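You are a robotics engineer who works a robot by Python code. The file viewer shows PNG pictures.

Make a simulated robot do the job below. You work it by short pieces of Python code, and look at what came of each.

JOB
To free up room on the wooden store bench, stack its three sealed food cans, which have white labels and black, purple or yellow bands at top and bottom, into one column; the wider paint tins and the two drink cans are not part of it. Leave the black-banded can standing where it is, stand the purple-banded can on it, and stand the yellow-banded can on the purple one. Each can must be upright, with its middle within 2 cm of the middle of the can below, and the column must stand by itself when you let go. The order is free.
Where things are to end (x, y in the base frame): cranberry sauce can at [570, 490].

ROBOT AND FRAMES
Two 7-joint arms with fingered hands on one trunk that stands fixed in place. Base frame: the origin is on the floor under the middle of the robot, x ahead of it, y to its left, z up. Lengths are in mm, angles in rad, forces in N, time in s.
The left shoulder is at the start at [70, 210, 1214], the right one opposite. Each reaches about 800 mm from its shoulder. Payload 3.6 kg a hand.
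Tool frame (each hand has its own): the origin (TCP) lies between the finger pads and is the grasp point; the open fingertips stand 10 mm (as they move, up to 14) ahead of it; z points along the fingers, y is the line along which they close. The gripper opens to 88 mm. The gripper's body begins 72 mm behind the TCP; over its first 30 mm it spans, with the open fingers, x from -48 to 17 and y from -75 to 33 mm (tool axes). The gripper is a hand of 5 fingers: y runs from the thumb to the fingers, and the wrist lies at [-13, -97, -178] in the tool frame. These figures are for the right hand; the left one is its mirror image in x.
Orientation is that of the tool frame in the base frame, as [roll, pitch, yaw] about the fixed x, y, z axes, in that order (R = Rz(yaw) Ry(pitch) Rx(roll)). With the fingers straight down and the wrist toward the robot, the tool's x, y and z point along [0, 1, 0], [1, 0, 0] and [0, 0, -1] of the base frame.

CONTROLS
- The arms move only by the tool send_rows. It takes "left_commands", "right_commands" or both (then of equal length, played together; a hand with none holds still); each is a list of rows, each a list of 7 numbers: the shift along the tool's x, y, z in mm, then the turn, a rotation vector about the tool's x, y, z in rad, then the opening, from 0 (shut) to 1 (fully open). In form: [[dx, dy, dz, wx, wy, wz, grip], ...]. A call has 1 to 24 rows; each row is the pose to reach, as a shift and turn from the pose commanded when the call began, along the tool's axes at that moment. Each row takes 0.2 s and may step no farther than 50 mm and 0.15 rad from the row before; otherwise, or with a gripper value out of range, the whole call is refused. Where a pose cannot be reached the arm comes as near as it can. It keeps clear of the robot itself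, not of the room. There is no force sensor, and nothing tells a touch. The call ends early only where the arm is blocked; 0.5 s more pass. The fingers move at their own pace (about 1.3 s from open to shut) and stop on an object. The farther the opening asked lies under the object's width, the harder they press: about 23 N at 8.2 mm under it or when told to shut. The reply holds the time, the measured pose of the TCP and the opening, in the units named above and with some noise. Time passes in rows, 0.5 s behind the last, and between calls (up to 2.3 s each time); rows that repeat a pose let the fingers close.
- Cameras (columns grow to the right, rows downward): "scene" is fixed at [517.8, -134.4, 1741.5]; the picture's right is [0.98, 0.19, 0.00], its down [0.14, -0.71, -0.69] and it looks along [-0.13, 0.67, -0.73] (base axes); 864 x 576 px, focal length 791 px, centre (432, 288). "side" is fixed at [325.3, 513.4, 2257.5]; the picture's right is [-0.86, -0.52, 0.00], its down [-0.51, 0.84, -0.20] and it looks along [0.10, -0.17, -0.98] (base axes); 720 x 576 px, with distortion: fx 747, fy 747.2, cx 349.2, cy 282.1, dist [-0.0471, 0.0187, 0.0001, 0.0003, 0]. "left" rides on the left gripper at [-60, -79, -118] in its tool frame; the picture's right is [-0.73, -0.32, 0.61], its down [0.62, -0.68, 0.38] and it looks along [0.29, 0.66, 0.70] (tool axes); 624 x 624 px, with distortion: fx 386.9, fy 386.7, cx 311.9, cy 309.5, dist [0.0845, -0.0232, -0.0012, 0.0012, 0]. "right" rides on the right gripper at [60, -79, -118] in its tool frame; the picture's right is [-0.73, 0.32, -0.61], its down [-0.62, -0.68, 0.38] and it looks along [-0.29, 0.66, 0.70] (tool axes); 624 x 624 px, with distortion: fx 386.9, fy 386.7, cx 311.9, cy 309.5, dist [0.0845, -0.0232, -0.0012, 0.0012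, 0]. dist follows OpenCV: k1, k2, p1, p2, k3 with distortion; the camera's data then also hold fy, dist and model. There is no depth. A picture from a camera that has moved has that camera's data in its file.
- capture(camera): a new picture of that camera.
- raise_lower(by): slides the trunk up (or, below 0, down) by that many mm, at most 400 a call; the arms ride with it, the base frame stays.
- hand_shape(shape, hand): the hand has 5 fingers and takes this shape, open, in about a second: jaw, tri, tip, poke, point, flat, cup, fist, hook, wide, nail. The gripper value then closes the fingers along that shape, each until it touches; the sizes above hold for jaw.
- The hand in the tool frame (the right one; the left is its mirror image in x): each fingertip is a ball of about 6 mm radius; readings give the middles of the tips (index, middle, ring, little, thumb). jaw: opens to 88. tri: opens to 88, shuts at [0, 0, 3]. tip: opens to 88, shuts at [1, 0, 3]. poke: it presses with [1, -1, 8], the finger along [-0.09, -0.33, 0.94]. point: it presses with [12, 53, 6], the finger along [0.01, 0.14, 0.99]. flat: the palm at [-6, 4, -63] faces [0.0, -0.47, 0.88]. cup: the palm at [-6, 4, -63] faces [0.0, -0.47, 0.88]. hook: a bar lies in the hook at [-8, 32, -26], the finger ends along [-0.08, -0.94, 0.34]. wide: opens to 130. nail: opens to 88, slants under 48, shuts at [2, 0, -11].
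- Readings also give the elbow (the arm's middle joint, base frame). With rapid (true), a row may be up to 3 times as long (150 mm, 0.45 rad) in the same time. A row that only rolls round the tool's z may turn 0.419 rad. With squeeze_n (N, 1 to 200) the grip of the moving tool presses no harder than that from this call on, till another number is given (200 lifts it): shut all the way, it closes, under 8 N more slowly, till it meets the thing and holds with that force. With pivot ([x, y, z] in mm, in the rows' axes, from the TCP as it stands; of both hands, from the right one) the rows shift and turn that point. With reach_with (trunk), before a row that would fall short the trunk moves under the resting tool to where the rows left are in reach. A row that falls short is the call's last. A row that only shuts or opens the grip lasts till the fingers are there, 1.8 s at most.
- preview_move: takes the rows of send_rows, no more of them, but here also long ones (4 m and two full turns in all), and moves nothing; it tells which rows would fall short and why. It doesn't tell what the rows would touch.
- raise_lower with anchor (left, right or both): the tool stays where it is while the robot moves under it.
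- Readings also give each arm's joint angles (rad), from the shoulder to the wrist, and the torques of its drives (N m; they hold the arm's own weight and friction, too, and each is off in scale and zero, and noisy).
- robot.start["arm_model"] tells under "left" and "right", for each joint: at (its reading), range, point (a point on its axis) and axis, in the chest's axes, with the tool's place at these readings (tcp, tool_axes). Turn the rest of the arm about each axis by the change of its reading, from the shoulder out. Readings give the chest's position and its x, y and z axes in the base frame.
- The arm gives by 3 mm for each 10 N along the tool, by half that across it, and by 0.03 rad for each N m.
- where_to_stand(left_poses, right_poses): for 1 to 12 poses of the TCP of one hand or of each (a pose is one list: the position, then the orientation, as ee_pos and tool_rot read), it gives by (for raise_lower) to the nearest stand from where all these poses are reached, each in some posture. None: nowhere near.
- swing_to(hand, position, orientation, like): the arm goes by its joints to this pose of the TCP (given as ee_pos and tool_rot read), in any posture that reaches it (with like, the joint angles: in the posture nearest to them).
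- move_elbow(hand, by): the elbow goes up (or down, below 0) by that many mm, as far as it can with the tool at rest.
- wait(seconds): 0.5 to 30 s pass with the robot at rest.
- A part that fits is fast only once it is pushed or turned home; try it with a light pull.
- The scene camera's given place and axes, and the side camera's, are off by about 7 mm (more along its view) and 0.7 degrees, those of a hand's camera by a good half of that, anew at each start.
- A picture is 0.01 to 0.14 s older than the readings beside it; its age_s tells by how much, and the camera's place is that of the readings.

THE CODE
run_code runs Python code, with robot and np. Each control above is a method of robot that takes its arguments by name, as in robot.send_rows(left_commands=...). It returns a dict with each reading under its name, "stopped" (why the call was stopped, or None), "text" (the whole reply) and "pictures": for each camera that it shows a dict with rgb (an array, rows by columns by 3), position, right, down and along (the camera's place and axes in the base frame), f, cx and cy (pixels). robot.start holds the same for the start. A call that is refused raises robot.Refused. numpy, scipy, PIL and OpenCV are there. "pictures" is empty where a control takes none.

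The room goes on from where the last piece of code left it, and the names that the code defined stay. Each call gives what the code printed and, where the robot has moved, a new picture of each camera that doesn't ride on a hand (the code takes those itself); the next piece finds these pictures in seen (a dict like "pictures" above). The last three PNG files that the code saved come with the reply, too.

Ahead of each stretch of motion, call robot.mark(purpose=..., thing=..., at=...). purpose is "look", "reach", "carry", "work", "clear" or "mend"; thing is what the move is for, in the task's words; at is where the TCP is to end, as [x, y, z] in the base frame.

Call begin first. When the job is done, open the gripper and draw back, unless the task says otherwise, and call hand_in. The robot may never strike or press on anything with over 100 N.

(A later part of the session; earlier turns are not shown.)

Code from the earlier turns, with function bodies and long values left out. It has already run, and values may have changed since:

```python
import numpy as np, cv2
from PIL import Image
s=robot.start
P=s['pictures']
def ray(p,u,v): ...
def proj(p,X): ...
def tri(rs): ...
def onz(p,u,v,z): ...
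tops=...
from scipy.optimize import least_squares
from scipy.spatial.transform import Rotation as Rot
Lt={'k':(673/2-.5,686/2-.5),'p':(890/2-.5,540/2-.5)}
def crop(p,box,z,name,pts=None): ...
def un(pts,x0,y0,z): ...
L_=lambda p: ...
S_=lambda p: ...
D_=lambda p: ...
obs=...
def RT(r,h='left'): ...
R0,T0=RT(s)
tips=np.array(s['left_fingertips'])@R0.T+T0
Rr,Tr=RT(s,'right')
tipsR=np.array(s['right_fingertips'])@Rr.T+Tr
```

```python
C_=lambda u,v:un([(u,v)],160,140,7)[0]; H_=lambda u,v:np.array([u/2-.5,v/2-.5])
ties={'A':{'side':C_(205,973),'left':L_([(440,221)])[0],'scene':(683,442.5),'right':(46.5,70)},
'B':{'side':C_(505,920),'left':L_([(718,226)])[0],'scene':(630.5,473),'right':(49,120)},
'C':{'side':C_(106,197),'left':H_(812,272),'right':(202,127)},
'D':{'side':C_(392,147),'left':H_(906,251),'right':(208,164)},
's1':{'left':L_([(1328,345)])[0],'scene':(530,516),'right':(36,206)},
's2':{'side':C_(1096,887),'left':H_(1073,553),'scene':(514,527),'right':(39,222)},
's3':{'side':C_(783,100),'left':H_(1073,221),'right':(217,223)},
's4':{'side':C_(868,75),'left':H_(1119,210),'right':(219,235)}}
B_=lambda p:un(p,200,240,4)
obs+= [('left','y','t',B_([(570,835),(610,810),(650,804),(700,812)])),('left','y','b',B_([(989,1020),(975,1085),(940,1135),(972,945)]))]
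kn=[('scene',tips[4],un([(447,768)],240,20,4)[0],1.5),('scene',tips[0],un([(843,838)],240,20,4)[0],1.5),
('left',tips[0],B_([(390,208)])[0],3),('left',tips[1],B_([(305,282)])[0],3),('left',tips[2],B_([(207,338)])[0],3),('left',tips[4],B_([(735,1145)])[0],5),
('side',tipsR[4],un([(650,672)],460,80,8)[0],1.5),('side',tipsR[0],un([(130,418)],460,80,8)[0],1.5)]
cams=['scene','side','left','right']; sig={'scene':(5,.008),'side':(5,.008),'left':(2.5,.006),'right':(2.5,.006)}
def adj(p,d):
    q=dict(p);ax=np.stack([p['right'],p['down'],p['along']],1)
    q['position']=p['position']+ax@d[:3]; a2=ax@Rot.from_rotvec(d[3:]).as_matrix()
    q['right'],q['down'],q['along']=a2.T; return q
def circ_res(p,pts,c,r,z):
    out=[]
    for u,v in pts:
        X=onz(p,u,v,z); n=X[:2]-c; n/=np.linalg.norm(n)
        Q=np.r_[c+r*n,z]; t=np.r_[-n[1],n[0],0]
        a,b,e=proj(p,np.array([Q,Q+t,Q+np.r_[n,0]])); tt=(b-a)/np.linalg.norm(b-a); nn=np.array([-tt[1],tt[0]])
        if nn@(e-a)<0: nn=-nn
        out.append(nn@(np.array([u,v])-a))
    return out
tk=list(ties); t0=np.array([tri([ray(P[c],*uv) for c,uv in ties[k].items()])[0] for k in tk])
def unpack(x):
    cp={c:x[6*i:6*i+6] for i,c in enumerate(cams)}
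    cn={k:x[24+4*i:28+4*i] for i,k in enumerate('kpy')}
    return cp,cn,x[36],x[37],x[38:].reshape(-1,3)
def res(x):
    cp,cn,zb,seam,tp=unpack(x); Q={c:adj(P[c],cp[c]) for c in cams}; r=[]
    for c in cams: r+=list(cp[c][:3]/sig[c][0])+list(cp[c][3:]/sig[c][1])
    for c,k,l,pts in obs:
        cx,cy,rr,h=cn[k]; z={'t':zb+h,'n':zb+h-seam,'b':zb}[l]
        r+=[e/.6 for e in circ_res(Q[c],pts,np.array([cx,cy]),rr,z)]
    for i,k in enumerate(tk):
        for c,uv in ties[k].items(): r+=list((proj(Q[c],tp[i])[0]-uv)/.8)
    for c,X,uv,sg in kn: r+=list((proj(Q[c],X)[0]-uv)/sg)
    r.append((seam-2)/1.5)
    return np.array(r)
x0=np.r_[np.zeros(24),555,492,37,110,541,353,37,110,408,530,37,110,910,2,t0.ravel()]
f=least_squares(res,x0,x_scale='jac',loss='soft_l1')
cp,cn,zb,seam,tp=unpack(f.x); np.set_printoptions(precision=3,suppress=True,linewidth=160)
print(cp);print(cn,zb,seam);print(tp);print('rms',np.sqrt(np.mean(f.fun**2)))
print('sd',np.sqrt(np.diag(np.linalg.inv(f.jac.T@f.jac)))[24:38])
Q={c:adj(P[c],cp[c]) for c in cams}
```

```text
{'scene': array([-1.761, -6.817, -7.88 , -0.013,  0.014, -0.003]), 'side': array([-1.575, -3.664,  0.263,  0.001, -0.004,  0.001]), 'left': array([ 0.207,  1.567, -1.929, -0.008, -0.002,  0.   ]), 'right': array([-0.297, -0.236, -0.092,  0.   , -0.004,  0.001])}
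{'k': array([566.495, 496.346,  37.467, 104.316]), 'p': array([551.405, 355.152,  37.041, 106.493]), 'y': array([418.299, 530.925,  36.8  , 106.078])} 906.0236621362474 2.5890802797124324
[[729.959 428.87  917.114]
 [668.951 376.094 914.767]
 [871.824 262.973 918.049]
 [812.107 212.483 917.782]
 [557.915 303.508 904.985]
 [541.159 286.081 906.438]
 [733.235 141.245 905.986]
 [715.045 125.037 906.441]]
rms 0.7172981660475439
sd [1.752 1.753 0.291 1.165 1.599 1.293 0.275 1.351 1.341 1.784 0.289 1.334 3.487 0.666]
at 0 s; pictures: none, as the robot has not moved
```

```python
def Rg(psi,th):
    psi,th=np.radians([psi,th])
    z=np.array([np.cos(psi)*np.cos(th),np.sin(psi)*np.cos(th),-np.sin(th)]);y=np.array([-np.sin(psi),np.cos(psi),0])
    return np.stack([np.cross(y,z),y,z],1)
def eul(R): return list(Rot.from_matrix(R).as_euler('xyz'))
def rows_from(Rc,Tc,poses):
    return [list(Rc.T@(T-Tc))+list(Rot.from_matrix(Rc.T@R).as_rotvec())+[float(g)] for T,R,g in poses]
def steps(rows):
    pr=np.zeros(6);o=[]
    for r in rows:
        r=np.array(r[:6]);o.append((round(np.linalg.norm(r[:3]-pr[:3]),1),round((Rot.from_rotvec(pr[3:]).inv()*Rot.from_rotvec(r[3:])).magnitude(),3)));pr=r
    return [(float(a),float(b)) for a,b in o]
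am=s['arm_model']['left']
def fk(q,chest=np.array([2.2,1.9,1213.4])):
    R=np.eye(3);t=np.zeros(3);pts=[]
    for i in range(7):
        p=np.array(am['point'][i]);a=np.array(am['axis'][i]);a=a/np.linalg.norm(a)
        pts.append(R@p+t+chest)
        Ri=Rot.from_rotvec(a*(q[i]-am['at'][i])).as_matrix()
        t=t+R@(p-Ri@p);R=R@Ri
    return R@np.array(am['tcp'])+t+chest,R@np.array(am['tool_axes']).T,pts
rng=np.array(am['range'])
def ik(T,R,q0,w=3):
    def rr(q):
        t,r,_=fk(q);return np.r_[t-T,300*Rot.from_matrix(r.T@R).as_rotvec(),w*(q-q0)]
    f=least_squares(rr,np.clip(q0,rng[:,0]+1e-3,rng[:,1]-1e-3),bounds=(rng[:,0],rng[:,1]));return f.x,np.linalg.norm(f.fun[:6])
from scipy.spatial.transform import Slerp
def line(Ta,Ra,Tb,Rb,n,g=1):
    sl=Slerp([0,1],Rot.from_matrix([Ra,Rb]));return [(Ta+(Tb-Ta)*u,sl(u).as_matrix(),g) for u in np.linspace(0,1,n+1)[1:]]
K=np.array([566.5,496.3]);Pp=np.array([551.4,355.2]);Y=np.array([418.3,530.9])
for psi in (-25,-10,5):
    Rp=Rg(psi,15); G=np.r_[Pp,975]; pre=G-90*Rp[:,2]+[0,0,10]
    Ry=Rg(psi+20,15); GY=np.r_[Y,975]
    path=line(T0,R0,pre,Rp,12)+line(pre,Rp,G,Rp,2)+line(G,Rp,np.r_[K,1090],Rp,3)+line(np.r_[K,1090],Rp,GY-90*Ry[:,2],Ry,4)+line(GY-90*Ry[:,2],Ry,GY,Ry,1)+line(GY,Ry,np.r_[K,1200],Ry,2)
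    q=np.array(s['left_joint angles']);print('psi',psi)
    for i,(T,R,g) in enumerate(path):
        q,e=ik(T,R,q)
        if i in(3,7,11,13,16,20,21,23):print(i,q.round(2),round(e,1),fk(q)[2][3].round())
    print(robot.preview_move(left_commands=rows_from(R0,T0,path))['text'])
```

```text
psi -25
3 [ 0.94  2.06 -0.85  2.21  1.63 -0.63  0.86] 0.0 [ -19.  491. 1304.]
7 [ 1.48  1.95 -1.68  2.32  0.49 -0.46  2.07] 0.1 [ -16.  506. 1219.]
11 [ 2.12  1.92 -2.57  2.28 -0.31 -0.69  3.  ] 27.5 [   5.  504. 1146.]
13 [ 2.14  1.61 -2.57  2.18 -0.08 -0.75  3.  ] 89.0 [  87.  517. 1196.]
16 [ 2.34  1.65 -2.57  1.83 -0.04 -0.44  3.  ] 4.3 [  81.  517. 1191.]
20 [ 2.05  2.54 -2.36  2.23 -0.39 -0.46  2.83] 0.0 [-134.  401. 1083.]
21 [ 2.53  2.57 -2.57  2.07 -0.15 -0.54  2.34] 2.9 [-52. 391. 997.]
23 [ 2.51  1.52 -2.48  1.99  0.3  -1.04  2.84] 0.0 [ 109.  516. 1228.]
left hand would fall short: row 23, 24 (row 23: joint 5 at its end (1 is at the shoulder); short by 32.0 mm and 0.0 rad; another posture of the arm reaches the last pose; with reach_with the robot looks for a place from which the rows are in reach)
left fingertips at the last pose, as now bent (base frame): [[573.0, 542.0, 1206.0], [571.0, 543.0, 1192.0], [564.0, 544.0, 1179.0], [545.0, 543.0, 1171.0], [562.0, 443.0, 1201.0]]
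psi -10
3 [ 0.98  2.07 -0.87  2.31  1.39 -0.65  1.13] 0.0 [ -24.  490. 1301.]
7 [ 1.37  1.9  -1.64  2.47  0.16 -0.78  2.45] 0.1 [  -0.  510. 1226.]
11 [ 2.11  1.84 -2.57  2.45 -0.22 -1.11  3.  ] 57.9 [  25.  510. 1159.]
13 [ 2.16  1.59 -2.57  2.25  0.   -1.02  3.  ] 114.3 [  92.  517. 1200.]
16 [ 2.35  1.61 -2.57  1.96  0.05 -0.83  3.  ] 20.4 [  91.  517. 1200.]
20 [ 2.08  2.41 -2.57  2.38 -0.55 -1.03  3.  ] 0.1 [-108.  427. 1087.]
21 [ 2.18  2.14 -2.57  2.2  -0.31 -1.04  3.  ] 40.2 [ -39.  478. 1108.]
23 [ 2.13  1.37 -2.13  1.98  0.3  -1.41  3.  ] 0.1 [ 152.  506. 1247.]
left hand would fall short: row 11, 12, 13, 14, 15, 16, 17, 18, 19, 22, 23, 24 (row 11: joint 3, 7 at its end (1 is at the shoulder); short by 11.0 mm and 0.07 rad; another posture of the arm reaches the last pose; with reach_with the robot looks for a place from which the rows are in reach)
left fingertips at the last pose, as now bent (base frame): [[560.0, 542.0, 1206.0], [558.0, 543.0, 1192.0], [551.0, 542.0, 1179.0], [533.0, 536.0, 1171.0], [575.0, 444.0, 1201.0]]
psi 5
3 [ 1.02  2.04 -0.88  2.39  1.16 -0.75  1.37] 0.1 [ -22.  493. 1293.]
7 [ 1.08  1.75 -1.41  2.51  0.05 -1.14  2.64] 15.0 [  50.  517. 1231.]
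11 [ 2.16  1.77 -2.57  2.51 -0.1  -1.4   3.  ] 102.4 [  47.  514. 1169.]
13 [ 2.2   1.58 -2.57  2.3   0.08 -1.25  3.  ] 147.5 [  96.  517. 1203.]
16 [ 0.24  1.16 -0.27  1.95 -0.11 -1.25  2.76] 0.0 [ 129.  488. 1095.]
20 [-0.68  0.61  0.31  2.42 -0.65 -1.41  2.77] 0.0 [ -63.  393. 1005.]
21 [-0.37  0.67  0.19  2.11 -0.61 -1.34  2.76] 0.0 [ 11. 406. 984.]
23 [ 0.67  0.24  0.22  1.89 -0.75 -1.41  1.82] 0.1 [ 278.  290. 1000.]
left hand would fall short: row 6, 7, 8, 9, 10, 11, 12, 13 (row 6: joint 4 at its end (1 is at the shoulder); short by 5.0 mm and 0.052 rad; another posture of the arm reaches the last pose; with reach_with the robot looks for a place from which the rows are in reach)
left fingertips at the last pose, as now bent (base frame): [[548.0, 539.0, 1206.0], [545.0, 539.0, 1192.0], [539.0, 536.0, 1179.0], [523.0, 526.0, 1171.0], [588.0, 448.0, 1201.0]]
at 0 s; pictures: scene, side
```

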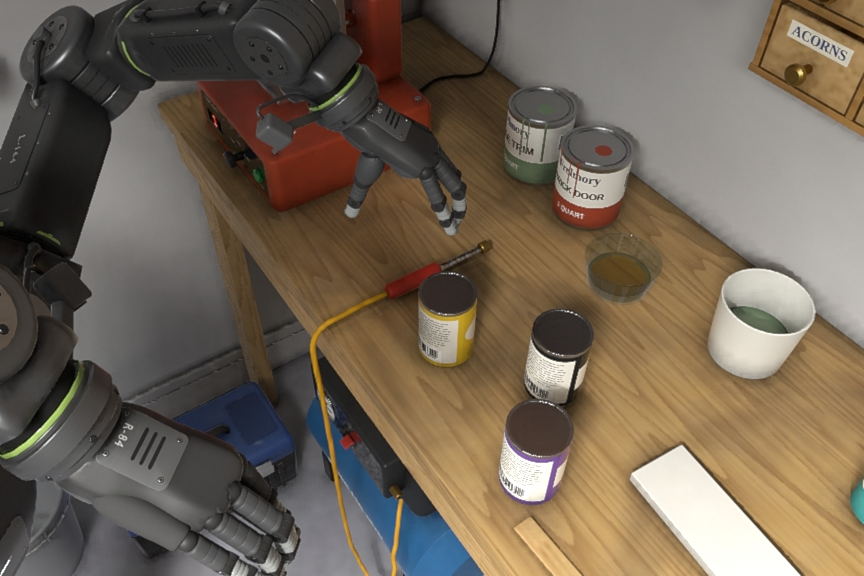

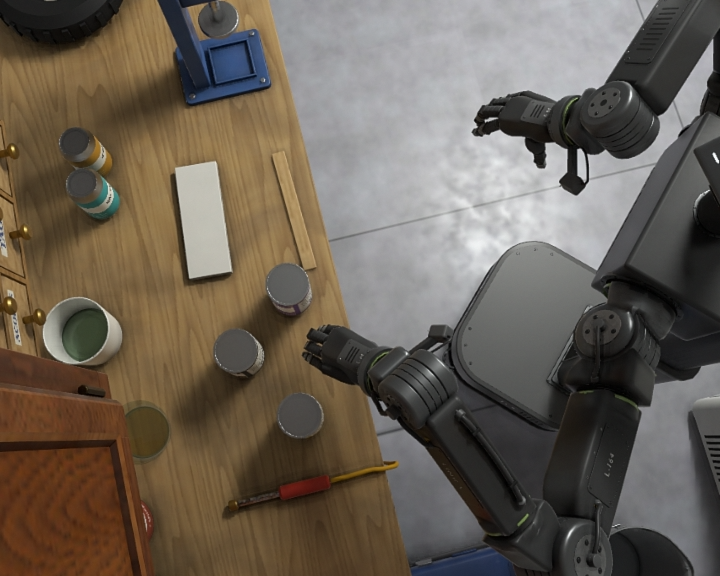

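```python
r=robot.preview_move(left_commands=[[0,0,10,0,0,0,1]]);print({k:v for k,v in r.items() if k!='pictures'})
mid=rng.mean(1);half=(rng[:,1]-rng[:,0])/2
def best(T,R,q0):
    def rr(q):
        t,r,_=fk(q);return np.r_[t-T,300*Rot.from_matrix(r.T@R).as_rotvec(),3*((q-mid)/half)**3]
    f=least_squares(rr,q0,bounds=(rng[:,0],rng[:,1]),max_nfev=60);return f.x,np.linalg.norm(f.fun[:6])
qn=np.array([0.,.8,0,2.,0,-.7,2.])
def show(n,T,R):
    q,e=best(T,R,qn);p=fk(q)[2];print('  ',n,q.round(2),round(e,1),'margin',np.min(half-abs(q-mid)).round(2),'elbow',p[3].round(),'wrist',p[5].round())
for psi in (-50,-35,-20):
  for th in (15,):
    print(psi,th);R=Rg(psi,th);G=np.r_[Pp,975]
    show('pre',G-80*R[:,2],R);show('grasp',G,R);show('place',np.r_[K,1085],R);show('back',np.r_[K,1085]-80*R[:,2],R)
for psi in (-35,-20,-5,10):
    print('Y',psi);R=Rg(psi,15);G=np.r_[Y,975]
    show('pre',G-70*R[:,2],R);show('grasp',G,R);show('up',G+[30,0,220],R);show('place',np.r_[K,1190],R);show('back',np.r_[K,1190]-100*R[:,2],R)
```

```text
{'stopped': None, 'text': 'every row is in reach\nleft fingertips at the last pose, as now bent (base frame): [[434.0, 411.0, 1222.0], [435.0, 425.0, 1221.0], [435.0, 439.0, 1224.0], [433.0, 452.0, 1240.0], [335.0, 416.0, 1223.0]]', 'every row is in reach': '', 'left fingertips at the last pose, as now bent (base frame)': [[434.0, 411.0, 1222.0], [435.0, 425.0, 1221.0], [435.0, 439.0, 1224.0], [433.0, 452.0, 1240.0], [335.0, 416.0, 1223.0]]}
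-50 15
   pre [-0.66  1.27  0.27  1.82  0.89  0.12  1.73] 0.0 margin 0.49 elbow [  41.  505. 1131.] wrist [ 315.  486. 1030.]
   grasp [-0.11  0.71  0.16  1.79  1.2  -0.41  0.94] 0.0 margin 0.72 elbow [ 73. 415. 984.] wrist [ 365.  427. 1009.]
   place [ 0.11  0.93  0.35  1.47  1.65 -0.74  0.64] 0.0 margin 0.68 elbow [ 117.  463. 1044.] wrist [ 380.  568. 1119.]
   back [-0.03  1.    0.57  1.39  1.83 -0.87  0.5 ] 0.0 margin 0.54 elbow [  91.  478. 1062.] wrist [ 330.  627. 1140.]
-35 15
   pre [-0.28  0.41  0.51  2.07  0.81 -0.62  1.15] 0.0 margin 0.44 elbow [ 20. 347. 943.] wrist [ 289.  421. 1030.]
   grasp [-0.1   0.42  0.26  1.94  0.51 -0.55  1.37] 0.0 margin 0.57 elbow [ 71. 342. 935.] wrist [ 352.  376. 1009.]
   place [-0.    0.88  0.39  1.7   1.05 -0.6   1.25] 0.0 margin 0.81 elbow [  97.  454. 1027.] wrist [ 368.  517. 1119.]
   back [-0.19  0.85  0.71  1.75  1.29 -0.72  1.03] 0.0 margin 0.69 elbow [  57.  454. 1026.] wrist [ 304.  562. 1140.]
-20 15
   pre [-0.28  0.25  0.4   2.24  0.14 -0.69  1.63] 0.0 margin 0.27 elbow [ 14. 296. 924.] wrist [ 281.  351. 1030.]
   grasp [-0.07  0.24  0.22  2.02 -0.07 -0.66  1.73] 0.0 margin 0.49 elbow [ 79. 288. 916.] wrist [ 354.  324. 1009.]
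   place [ 0.09  0.64  0.43  1.86  0.45 -0.8   1.58] 0.0 margin 0.62 elbow [119. 404. 979.] wrist [ 369.  465. 1119.]
   back [-0.18  0.7   0.69  2.02  0.66 -0.82  1.55] 0.0 margin 0.5 elbow [ 54. 422. 991.] wrist [ 296.  492. 1140.]
Y -35
   pre [-0.43  0.48  1.04  1.72  1.67 -0.88  0.4 ] 0.0 margin 0.53 elbow [-24. 374. 970.] wrist [ 164.  591. 1027.]
   grasp [-1.    1.    0.66  1.76  0.39  0.17  2.17] 0.1 margin 0.15 elbow [ -44.  478. 1114.] wrist [ 219.  552. 1009.]
   up [-0.38  0.94  1.03  1.94  1.34 -0.89  1.23] 0.0 margin 0.52 elbow [  25.  472. 1058.] wrist [ 249.  552. 1229.]
   place [ 0.03  1.17  0.39  1.75  1.09 -0.67  1.52] 0.0 margin 0.74 elbow [ 101.  497. 1104.] wrist [ 368.  517. 1224.]
   back [-0.26  1.08  0.89  1.77  1.37 -0.84  1.22] 0.0 margin 0.57 elbow [  56.  492. 1091.] wrist [ 288.  573. 1250.]
Y -20
   pre [-0.41  0.26  1.05  1.99  1.23 -0.75  0.74] 0.0 margin 0.52 elbow [-31. 315. 943.] wrist [ 157.  523. 1027.]
   grasp [-0.32  0.3   0.84  1.94  1.   -0.63  0.9 ] 0.0 margin 0.57 elbow [ -1. 323. 936.] wrist [ 221.  500. 1009.]
   up [-0.37  0.9   0.98  2.13  0.86 -0.95  1.67] 0.0 margin 0.39 elbow [  23.  466. 1048.] wrist [ 251.  500. 1229.]
   place [ 0.14  1.05  0.32  1.91  0.55 -0.91  1.93] 0.0 margin 0.5 elbow [ 118.  481. 1075.] wrist [ 369.  465. 1224.]
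   back [-0.31  1.02  0.9   2.06  0.82 -0.95  1.76] 0.0 margin 0.45 elbow [  45.  483. 1074.] wrist [ 278.  498. 1250.]
Y -5
   pre [-0.44  0.13  0.93  2.2   0.62 -0.63  1.26] 0.0 margin 0.31 elbow [-41. 273. 934.] wrist [ 168.  456. 1027.]
   grasp [-0.3   0.21  0.75  2.07  0.35 -0.59  1.45] 0.0 margin 0.44 elbow [  3. 293. 925.] wrist [ 235.  450. 1009.]
   up [-0.36  0.94  0.86  2.26  0.44 -1.14  2.07] 0.1 margin 0.26 elbow [  31.  471. 1054.] wrist [ 265.  450. 1229.]
   place [ 0.31  0.89  0.2   1.99  0.17 -1.21  2.07] 0.1 margin 0.21 elbow [ 156.  453. 1045.] wrist [ 384.  415. 1224.]
   back [-0.34  1.1   0.78  2.27  0.41 -1.22  2.24] 0.1 margin 0.19 elbow [  50.  493. 1093.] wrist [ 287.  424. 1250.]
Y 10
   pre [-0.42  0.04  0.75  2.33 -0.11 -0.72  1.83] 0.0 margin 0.19 elbow [-34. 244. 926.] wrist [ 196.  393. 1027.]
   grasp [-0.22  0.1   0.65  2.12 -0.24 -0.71  1.85] 0.0 margin 0.39 elbow [ 27. 260. 913.] wrist [ 263.  405. 1009.]
   up [-0.52  1.18  0.8   2.31  0.19 -1.41  2.53] 0.3 margin 0.0 elbow [  39.  502. 1119.] wrist [ 293.  405. 1229.]
   place [ 0.73 -0.03  0.57  1.98 -0.5  -1.15  1.29] 0.0 margin 0.26 elbow [ 295.  218. 1003.] wrist [ 411.  371. 1224.]
   back [ 0.83 -0.2   0.73  2.34 -0.46 -1.34  0.92] 0.1 margin 0.08 elbow [ 310.  167. 1024.] wrist [ 316.  354. 1250.]
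at 0 s; pictures: scene, side
```

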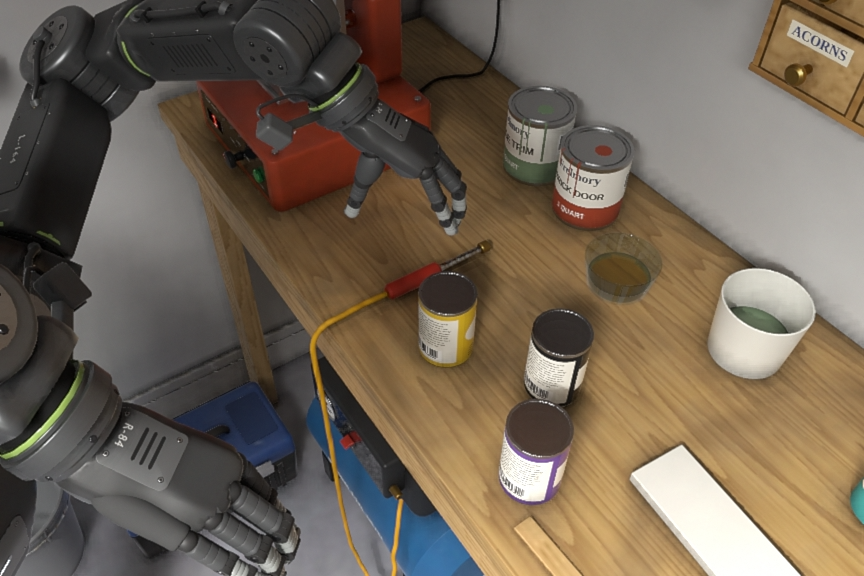

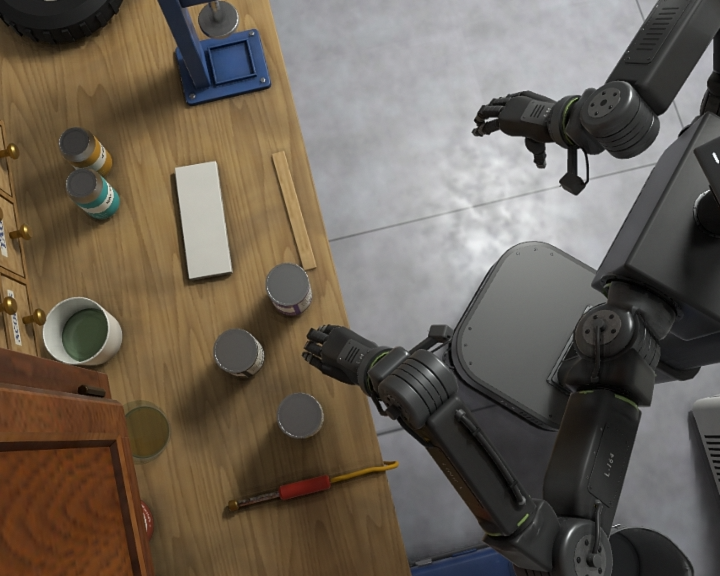

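```python
Rp=Rg(-22,15); hp=np.array([np.cos(np.radians(-22)),np.sin(np.radians(-22)),0])
Gp=np.r_[Pp,975]+4*hp
hand=np.array([[-6,49,2],[9,50,3],[23,50,0],[36,48,-16],[0,-50,1],[0,-50,-50],[48,33,-72],[48,-30,-100],[-17,33,-72],[40,50,-40],[-60,-79,-118]],float)
def clear(T,R,cans,extra=()):
    pts=[(p,10) for p in hand@R.T+T]+[(T+R@np.array([13,-64,-134.]),45),(T+R@np.array([13,-97,-178.]),55)]+list(extra)
    out=[]
    for c,top in cans:
        out.append(min(np.hypot(max(np.linalg.norm(p[:2]-c)-37,0),max(p[2]-top,0))-r for p,r in pts))
    return np.array(out).round(),round(min(p[2]-r for p,r in pts))
cans=[(K,1012),(Pp,1012),(Y,1012)]
pre=Gp-90*hp+[0,0,50]
qpre,e=best(pre,Rp,np.array([-.2,.6,.2,2.2,.3,-.6,1.7]));print(pre,qpre,e,fk(qpre)[2][3])
qpre,e=ik(pre,Rp,np.array([-.3,.65,.3,2.2,.4,-.6,1.8]),w=1);print(pre,qpre,e,fk(qpre)[2][3])
q0=np.array(s['left_joint angles'])
for u in np.linspace(0,1,11):
    T,R,p=fk(q0+(qpre-q0)*u);print(round(u,1),T.round(),R[:,2].round(2),p[3].round(),clear(T,R,cans))
for u in np.linspace(0,1,5):print(clear(pre+(Gp-pre)*u,Rp,cans))
```

```text
[ 471.662  387.416 1025.   ] [-0.281  0.299  0.463  2.301  0.266 -0.769  1.579] 0.04066230090488322 [ 15.652 313.503 928.889]
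[ 471.662  387.416 1025.   ] [-0.355  0.447  0.407  2.301  0.154 -0.734  1.823] 0.0027181752181122394 [  1.55  353.691 950.15 ]
0.0 [ 385.  415. 1236.] [ 0. -0. -1.] [  29.  503. 1300.] (array([238., 230., 221.]), 1223)
0.1 [ 426.  394. 1208.] [ 0.07 -0.06 -1.  ] [  64.  513. 1271.] (array([204., 193., 207.]), 1194)
0.2 [ 460.  371. 1181.] [ 0.14 -0.14 -0.98] [  92.  517. 1236.] (array([179., 162., 196.]), 1164)
0.3 [ 487.  348. 1158.] [ 0.22 -0.24 -0.94] [ 111.  515. 1194.] (array([162., 139., 195.]), 1137)
0.4 [ 507.  329. 1137.] [ 0.31 -0.36 -0.88] [ 122.  507. 1150.] (array([149., 117., 199.]), 1114)
0.5 [ 520.  316. 1119.] [ 0.4  -0.46 -0.79] [ 122.  494. 1105.] (array([134.,  97., 175.]), 1095)
0.6 [ 527.  312. 1103.] [ 0.5  -0.53 -0.68] [ 113.  475. 1062.] (array([117.,  77., 152.]), 1080)
0.7 [ 527.  319. 1086.] [ 0.61 -0.56 -0.56] [  95.  451. 1023.] (array([ 93.,  54., 128.]), 1065)
0.8 [ 518.  335. 1068.] [ 0.71 -0.54 -0.44] [ 69. 423. 991.] (array([70., 29., 94.]), 1040)
0.9 [ 500.  359. 1048.] [ 0.81 -0.48 -0.34] [ 37. 390. 966.] (array([56., 19., 58.]), 1013)
1.0 [ 472.  387. 1025.] [ 0.9  -0.36 -0.26] [  2. 354. 950.] (array([51., 52., 36.]), 984)
(array([51., 52., 36.]), 984)
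(array([43., 31., 44.]), 972)
(array([39., 15., 57.]), 959)
(array([41.,  4., 73.]), 947)
(array([40.,  3., 90.]), 934)
at 0 s; pictures: none, as the robot has not moved
```

```python
pre=Gp-95*hp+[0,0,100]
qpre,e=ik(pre,Rp,np.array([-.25,.6,.35,2.3,.3,-.8,1.8]),w=1);print(pre,qpre,e)
print([clear(*fk(q0+(qpre-q0)*u)[:2],cans)[0].min() for u in np.linspace(0,1,11)])
robot.mark(purpose='reach',thing='purple-banded can',at=[float(v) for v in Gp])
r=robot.swing_to(hand='left',position=[float(v) for v in pre],orientation=eul(Rp),like=[float(v) for v in qpre])
print(r['text'])
c1=robot.capture(camera='left');L1=c1['pictures']['left']
def rims(c,z0,h=106,rr=37):
    a=np.linspace(0,2*np.pi,48,endpoint=False)
    return np.vstack([np.c_[c[0]+rr*np.cos(a),c[1]+rr*np.sin(a),np.full(48,z)] for z in (z0,z0+h)])
def over(p,cs):
    X=np.vstack([rims(*c) for c in cs]);X=X[(X-p['position'])@p['along']>30];uv=proj(p,X);return uv[(abs(uv)<2000).all(1)]
crop(L1,(0,0,624,624),2,'a.png',over(adj(L1,cp['left']),[(K,906),(Pp,906)]))
```

```text
[ 467.026  389.289 1075.   ] [-0.312  0.531  0.474  2.396  0.247 -0.899  1.841] 0.0011233806892437057
[np.float64(221.0), np.float64(195.0), np.float64(167.0), np.float64(147.0), np.float64(130.0), np.float64(115.0), np.float64(100.0), np.float64(85.0), np.float64(66.0), np.float64(57.0), np.float64(45.0)]
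time: 3.4
left_ee_pos: [467.6, 389.5, 1075.1]
left_tool_rot: [-3.14, 1.311, 2.758]
left_gripper_width: 87.7
left_shape: jaw
left_fingertips: [[-5.6, 48.6, 1.7], [9.3, 50.0, 3.2], [22.5, 49.7, 0.1], [36.0, 47.3, -16.5], [-0.4, -49.9, 0.7]]
left_joint angles: [-0.644, 1.007, 0.461, 2.402, -0.058, -0.843, 2.573]
left_joint torques: [3.81, 9.34, 3.45, 2.94, -0.76, 0.17, -0.08]
left_elbow: [-4.2, 473.6, 1077.3]
right_ee_pos: [343.1, 61.6, 1279.3]
right_tool_rot: [-3.14, 0.001, 1.569]
right_gripper_width: 87.9
right_shape: jaw
right_fingertips: [[5.0, 48.9, 2.2], [-8.7, 49.4, 2.9], [-22.5, 49.7, -0.6], [-35.8, 47.4, -15.9], [0.2, -49.0, 1.1]]
right_joint angles: [2.653, 0.202, -1.698, 1.904, -1.173, 1.405, -1.501]
right_joint torques: [6.13, 3.12, 2.75, -4.32, -0.53, 0.07, 0.04]
right_elbow: [218.1, -246.6, 1484.3]
trunk travel left (down, up): [-750.0, 190.0]
chest position: [1.6, 1.4, 1214.8]
chest axes: [[1.0, 0.0, -0.0013], [0.0, 1.0, -0.0015], [0.0013, 0.0015, 1.0]]
at 3 s; pictures: scene, side, a.png
```

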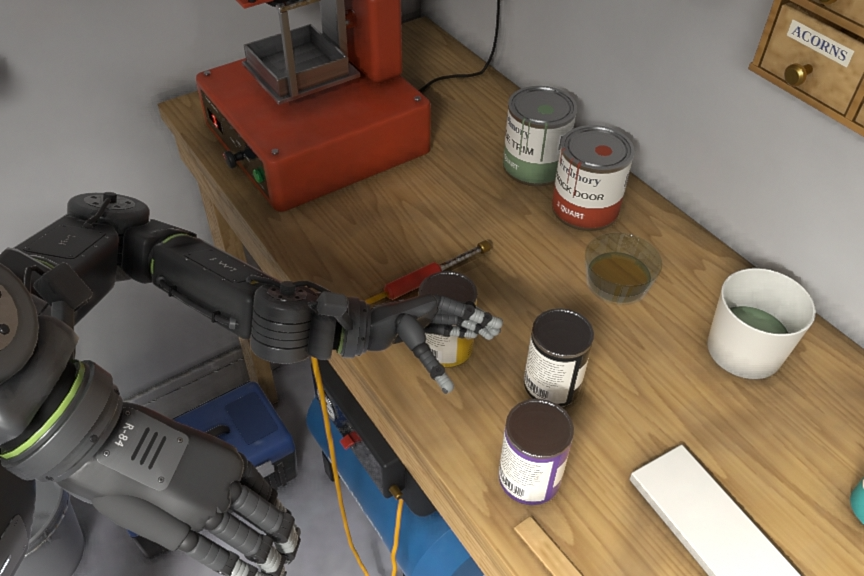

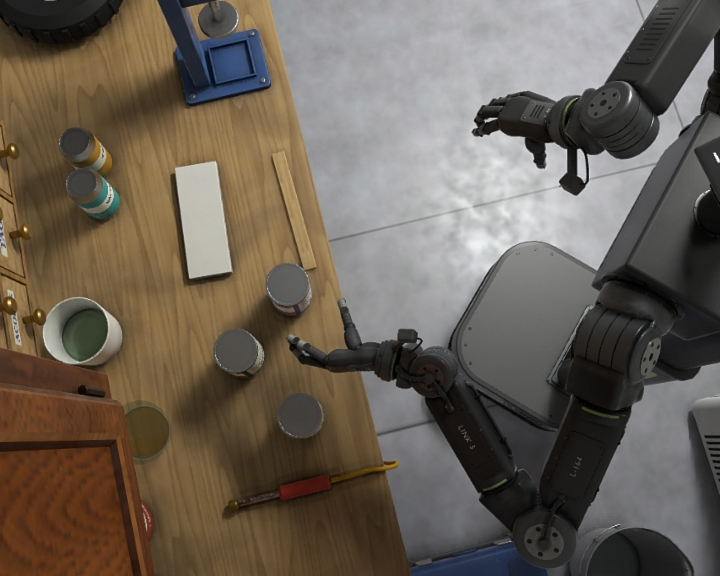

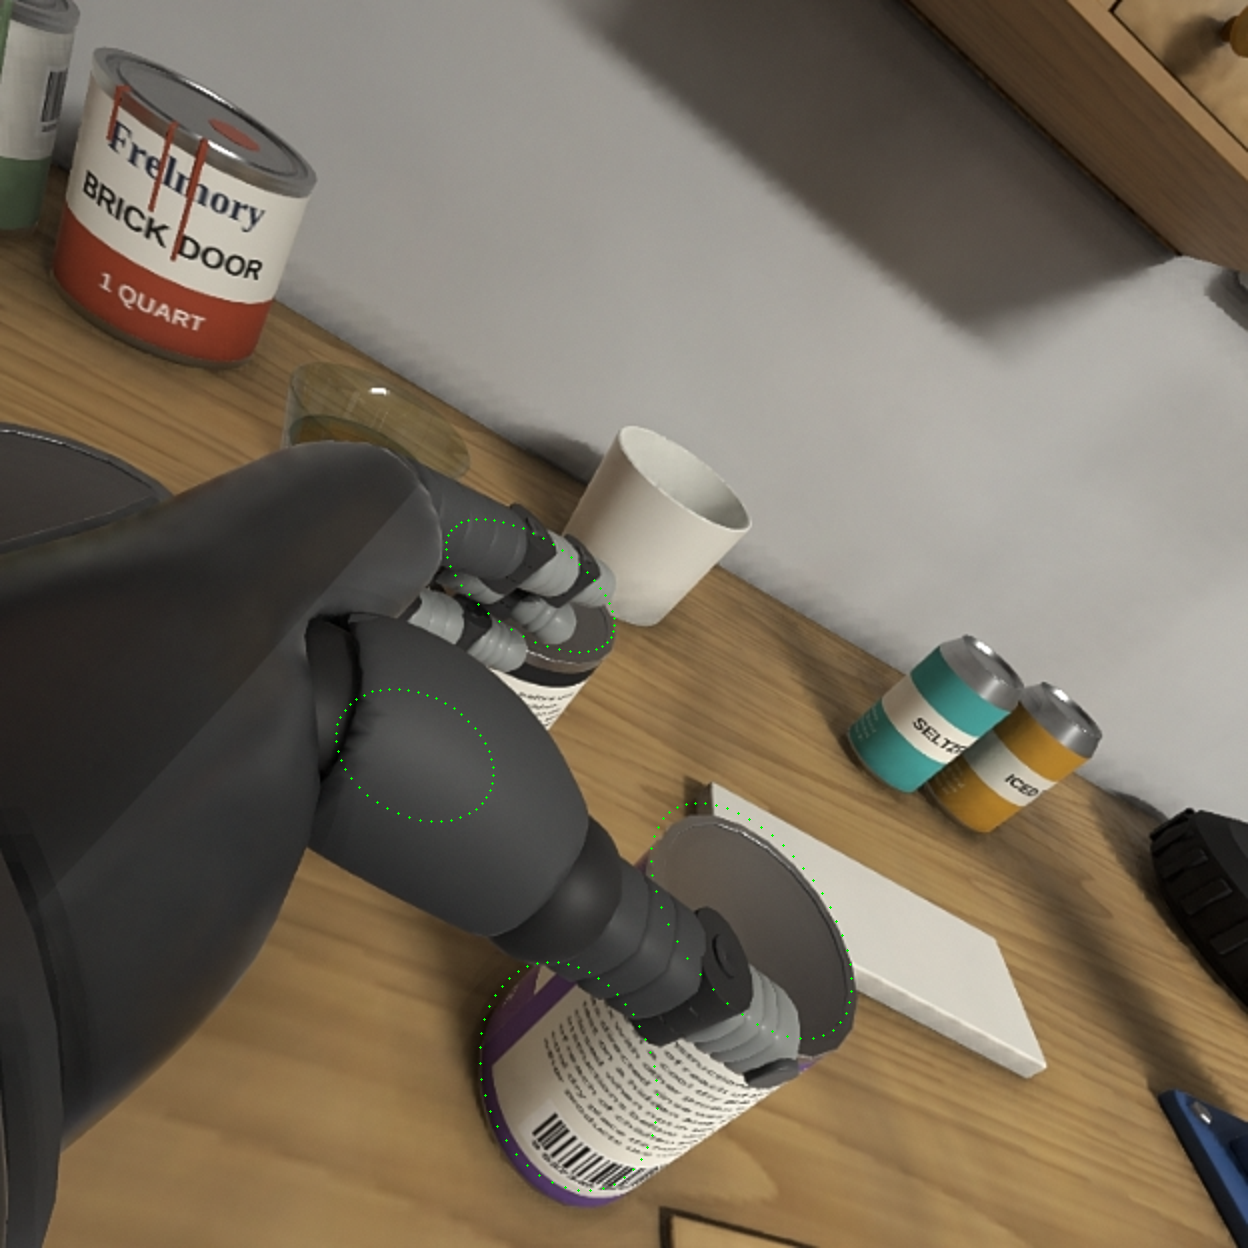

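```python
S1=seen['scene'];D1=seen['side'];R1,T1=RT(c1);tips1=np.array(c1['left_fingertips'])@R1.T+T1
crop(L1,(230,380,540,624),4,'a.png')
crop(S1,(400,290,520,410),8,'b.png',proj(Q['scene'],tips1))
crop(D1,(270,280,390,400),8,'c.png',proj(Q['side'],tips1))
print(c1['left_ee_pos'],c1['left_tool_rot'])
for p,R,T in((L1,R1,T1),(P['left'],R0,T0)):print(R.T@(p['position']-T),R.T@p['along'],R.T@p['right'])
```

```text
Traceback (most recent call last):
  File "code10", line 2, in <module>
    S1=seen['scene'];D1=seen['side'];R1,T1=RT(c1);tips1=np.array(c1['left_fingertips'])@R1.T+T1
                                           ~~^^^^
  File "code4", line 24, in RT
    def RT(r,h='left'): return Rot.from_euler('xyz',r[h+'_tool_rot']).as_matrix(),np.array(r[h+'_ee_pos'],float)
                                                    ~^^^^^^^^^^^^^^^
KeyError: 'left_tool_rot'
at 3 s; pictures: none, as the robot has not moved
```

```python
r1=r
S1=seen['scene'];D1=seen['side'];R1,T1=RT(r1);tips1=np.array(r1['left_fingertips'])@R1.T+T1
crop(L1,(230,380,540,624),4,'a.png')
crop(S1,(400,290,520,410),8,'b.png',proj(Q['scene'],tips1))
crop(D1,(270,280,390,400),8,'c.png',proj(Q['side'],tips1))
for p,R,T in((L1,R1,T1),(P['left'],R0,T0)):print(R.T@(p['position']-T),R.T@p['along'],R.T@p['right'])
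```

```text
[ -58.843  -80.599 -117.169] [0.29  0.657 0.696] [-0.726 -0.322  0.608]
[ -61.22   -76.982 -117.732] [0.291 0.657 0.695] [-0.725 -0.323  0.608]
at 3 s; pictures: a.png, b.png, c.png
```

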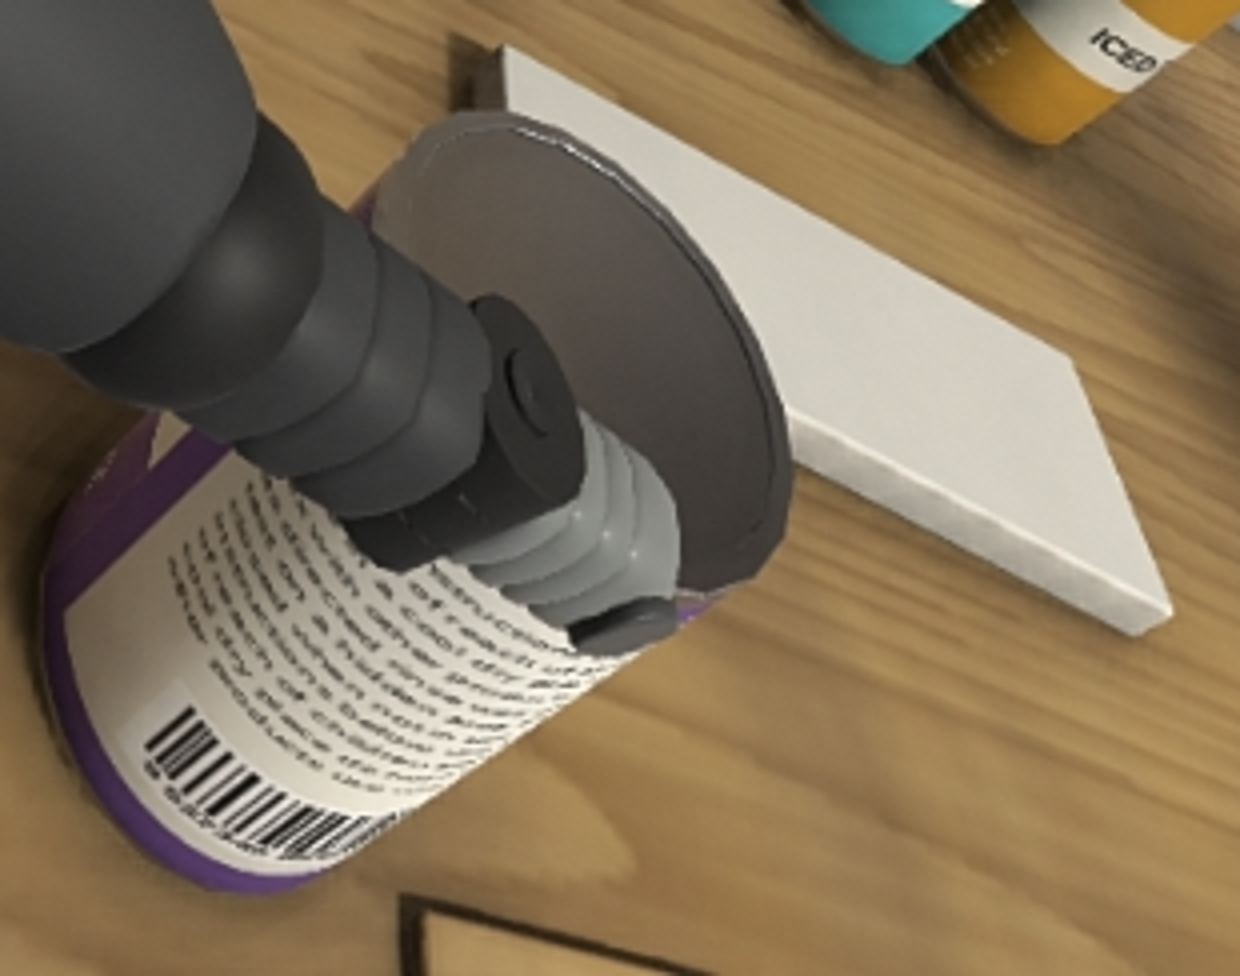

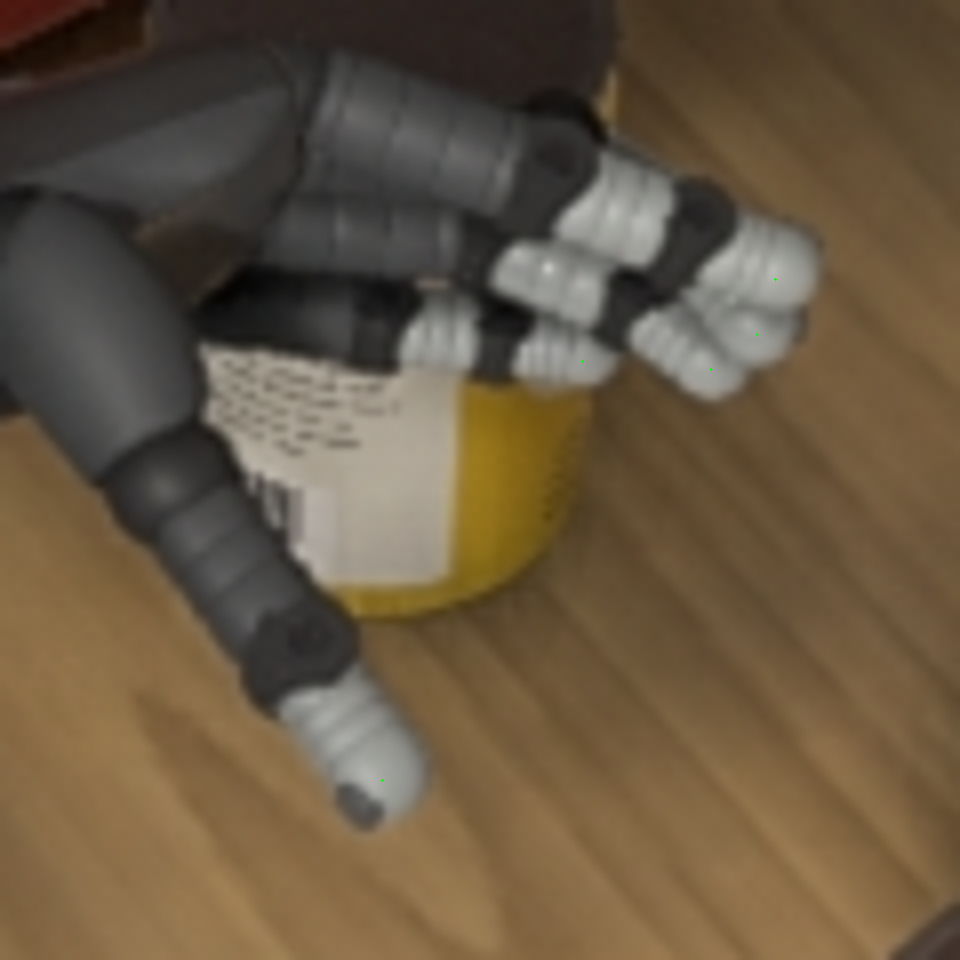

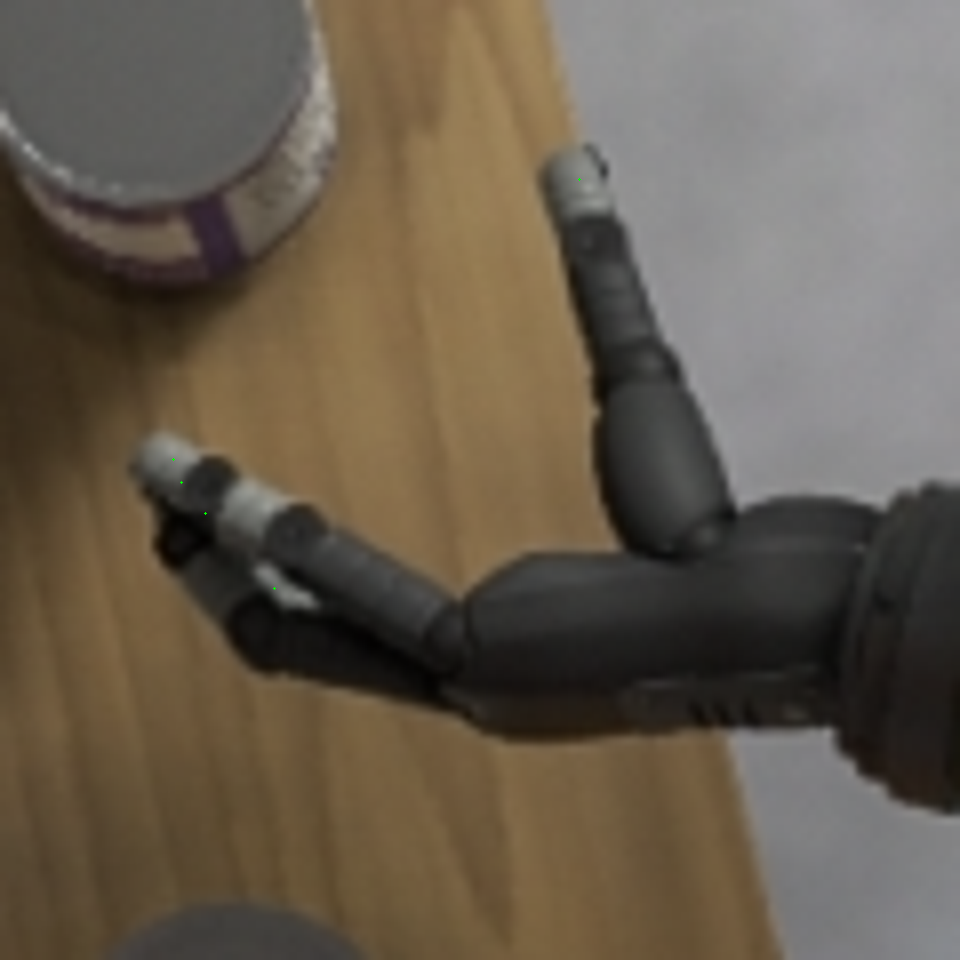

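```python
PV=dict(P);PV['L1']=L1
M_=lambda p:un(p,230,380,4)
obs+=[('L1','p','t',M_([(425,127),(470,110),(520,113),(590,142),(660,198),(720,272),(765,355),(790,430),(793,490),(783,540)])),
('L1','p','b',M_([(42,620),(45,680),(70,750),(120,825),(175,872),(225,891),(275,891)])),
('L1','k','t',np.array([H_(615,622),H_(612,645)])),('L1','k','n',np.array([H_(560,673),H_(590,668),H_(530,665)])),
('L1','y','t',np.array([H_(10,423),H_(60,437),H_(110,457),H_(160,485)]))]
ties['A']['L1']=M_([(503,45)])[0];ties['C']['L1']=M_([(1071,358)])[0];ties['D']['L1']=M_([(1171,608)])[0];ties['s1']['L1']=M_([(425,908)])[0]
kn=[k for k in kn if k[0]!='left']
kn+=[('scene',tips1[4],un([(382,780)],400,290,8)[0],1),('scene',tips1[0],un([(778,268)],400,290,8)[0],1),
('side',tips1[4],un([(575,178)],270,280,8)[0],1),('side',tips1[0],un([(165,460)],270,280,8)[0],1)]
hv=['left','L1']
def getQ(x):
    cp,cn,zb,seam,tp=unpack(x[:62]);ex=x[62:].reshape(-1,6)
    Q={c:adj(PV[c],cp[c]) for c in cams}
    for i,c in enumerate(hv):Q[c]=adj(PV[c],cp['left']+ex[i])
    return Q,cp,cn,zb,seam,tp,ex
def res(x):
    Q,cp,cn,zb,seam,tp,ex=getQ(x); r=[]
    for c in cams: r+=list(cp[c][:3]/sig[c][0])+list(cp[c][3:]/sig[c][1])
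    for e in ex: r+=list(e[:3]/1.5)+list(e[3:]/.003)
    for c,k,l,pts in obs:
        cx,cy,rr,h=cn[k]; z={'t':zb+h,'n':zb+h-seam,'b':zb}[l]
        r+=[e/.6 for e in circ_res(Q[c],pts,np.array([cx,cy]),rr,z)]
    for i,k in enumerate(tk):
        for c,uv in ties[k].items(): r+=list((proj(Q[c],tp[i])[0]-uv)/.8)
    for c,X,uv,sg in kn: r+=list((proj(Q[c],X)[0]-uv)/sg)
    r.append((seam-2)/1.5)
    return np.array(r)
f=least_squares(res,np.r_[f.x[:62],np.zeros(12)],x_scale='jac',loss='soft_l1')
Q,cp,cn,zb,seam,tp,ex=getQ(f.x)
print(cp,ex);print(cn,zb,seam);print('rms',np.sqrt(np.mean(f.fun**2)))
print('sd',np.sqrt(np.diag(np.linalg.inv(f.jac.T@f.jac)))[24:38])
crop(L1,(0,0,624,624),2,'a.png',over(Q['L1'],[(cn[k][:2],zb,cn[k][3],cn[k][2]) for k in 'kpy']))
```

```text
{'scene': array([-0.779, -8.135, -8.64 , -0.015,  0.012, -0.001]), 'side': array([-0.754, -2.816,  1.662,  0.002, -0.004, -0.   ]), 'left': array([ 0.905, -0.69 , -1.773, -0.009, -0.002,  0.002]), 'right': array([-0.427, -0.439,  0.527, -0.002, -0.004,  0.   ])} [[ 1.035  0.613 -0.834 -0.001 -0.001 -0.001]
 [-0.586 -0.957  0.21   0.     0.     0.001]]
{'k': array([565.948, 494.95 ,  37.47 , 104.416]), 'p': array([550.87 , 353.747,  37.008, 107.103]), 'y': array([417.698, 529.385,  36.751, 106.489])} 905.6753366551314 2.926134017371863
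rms 0.7200554508634548
sd [0.928 1.234 0.242 0.918 0.834 0.957 0.21  0.798 0.807 1.276 0.247 1.045 2.235 0.588]
at 3 s; pictures: a.png
```

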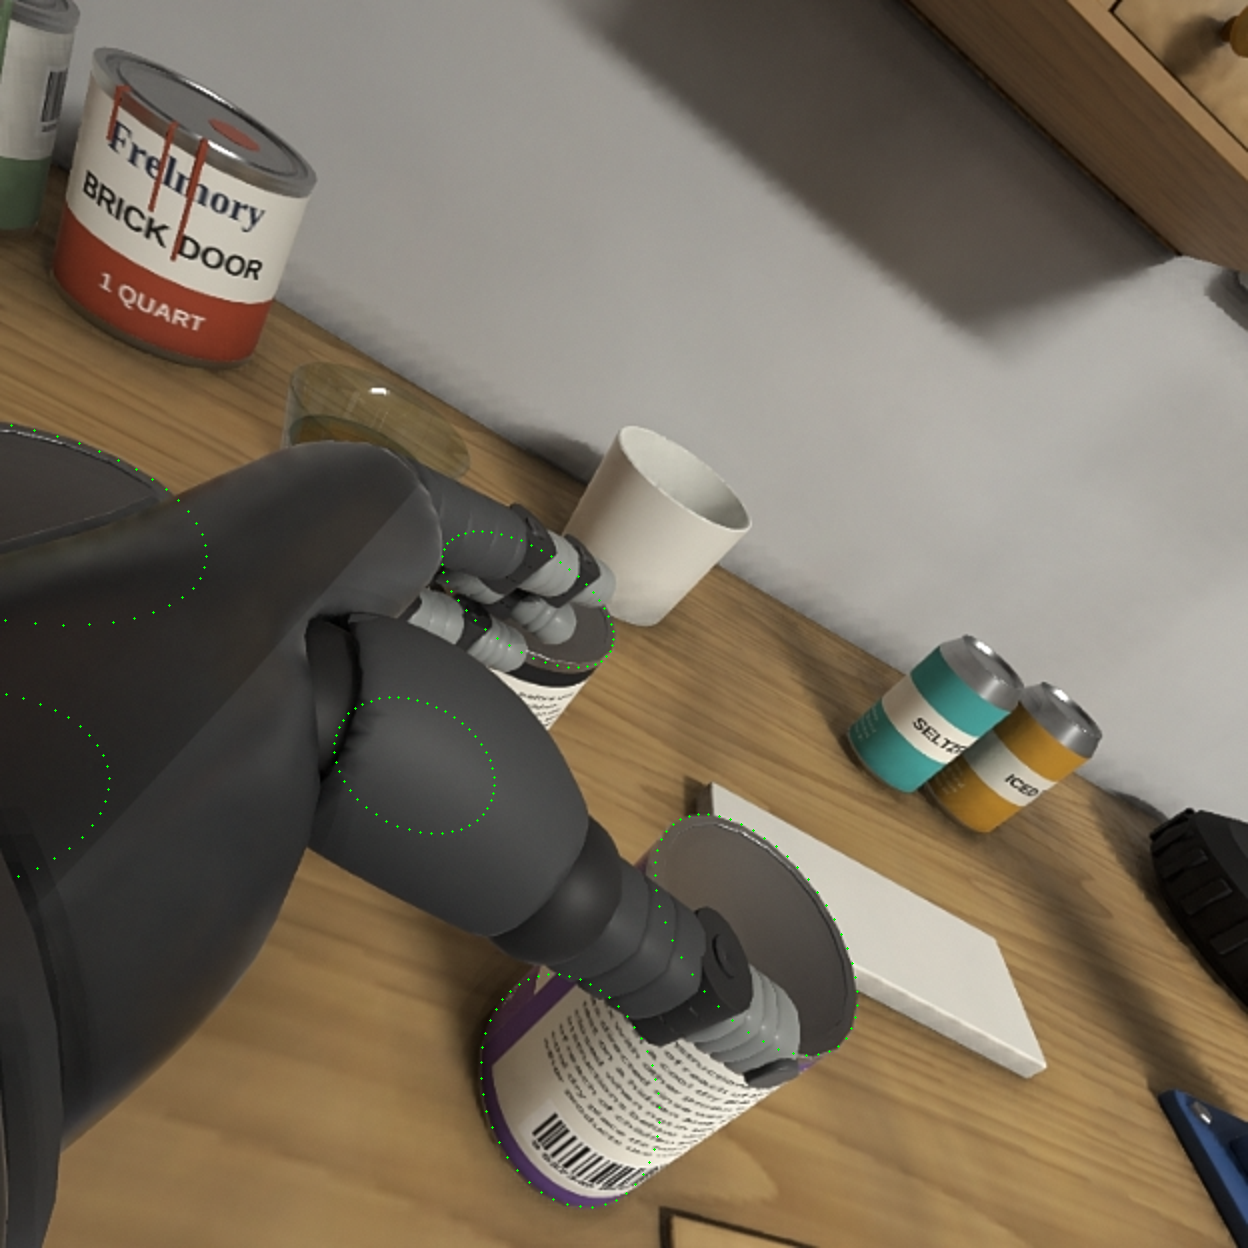

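```python
K,Pp,Y=[cn[k][:2].copy() for k in 'kpy']
cans=[(K,1012),(Pp,1012),(Y,1012)]
cmd=[pre.copy(),Rp.copy()]
def bez(pts,u):
    pts=[np.array(p,float) for p in pts]
    while len(pts)>1: pts=[a+(b-a)*u for a,b in zip(pts,pts[1:])]
    return pts[0]
def ease(n,a=.6):
    u=np.linspace(0,1,n+1)[1:];return (1-a)*u+a*(3*u**2-2*u**3)
def go(poses,**kw):
    rows=[[float(v) for v in x] for x in rows_from(cmd[1],cmd[0],poses)]
    pv=robot.preview_move(left_commands=rows)['text']
    assert pv.startswith('every row'),pv
    r=robot.send_rows(left_commands=rows,**kw)
    cmd[0],cmd[1]=poses[-1][0].copy(),poses[-1][1].copy()
    R,T=RT(r)
    print('stopped',r['stopped'],'t',r['time'],'pos',T,'err',T-cmd[0],'rot err',Rot.from_matrix(R@cmd[1].T).as_rotvec(),'w',r['left_gripper_width'])
    print(' q',r['left_joint angles'],'tau',r['left_joint torques'],'elbow',r['left_elbow'],'chest',r['chest position']);print(' tips',r['left_fingertips'])
    return r
Gp=np.r_[Pp,974]+1*hp
robot.mark(purpose='reach',thing='purple-banded can',at=[float(v) for v in Gp])
r=robot.hand_shape(shape='wide',hand='left');print(r['left_ee_pos'],r['left_gripper_width'],r['left_fingertips'])
poses=[(bez([pre,Gp-70*hp+[0,0,12],Gp],u),Rp,.85) for u in ease(7)]
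print([clear(T,R,cans) for T,R,g in poses])
r2=go(poses)
L2=robot.capture(camera='left')['pictures']['left']
crop(L2,(0,0,624,624),2,'a.png',over(adj(L2,cp['left']),[(Pp,zb,107)]))
```

```text
[467.6, 389.3, 1075.1] 128.9 [[-4.7, 70.0, -11.2], [9.3, 70.3, -10.9], [23.0, 70.1, -13.2], [37.8, 63.0, -28.7], [1.7, -69.1, -12.4]]
[(array([59., 63., 39.]), 1019), (array([49., 48., 37.]), 997), (array([43., 33., 43.]), 975), (array([40., 19., 52.]), 956), (array([40.,  8., 65.]), 943), (array([42.,  3., 78.]), 936), (array([40.,  2., 88.]), 933)]
stopped None t 6.3 pos [552.3 353.9 975.2] err [0.503 0.528 1.2  ] rot err [-0.001 -0.002 -0.001] w 110.4
 q [-0.108, 0.742, -0.099, 2.016, -0.34, -0.74, 2.498] tau [7.93, 10.37, 2.95, 4.03, -0.48, 0.19, -0.14] elbow [73.9, 413.5, 985.5] chest [2.1, 1.0, 1214.5]
 tips [[-5.1, 60.2, -3.7], [9.3, 61.9, -3.1], [23.3, 62.0, -7.3], [35.8, 57.3, -22.7], [-0.8, -62.4, -5.0]]
at 6 s; pictures: scene, side, a.png
```

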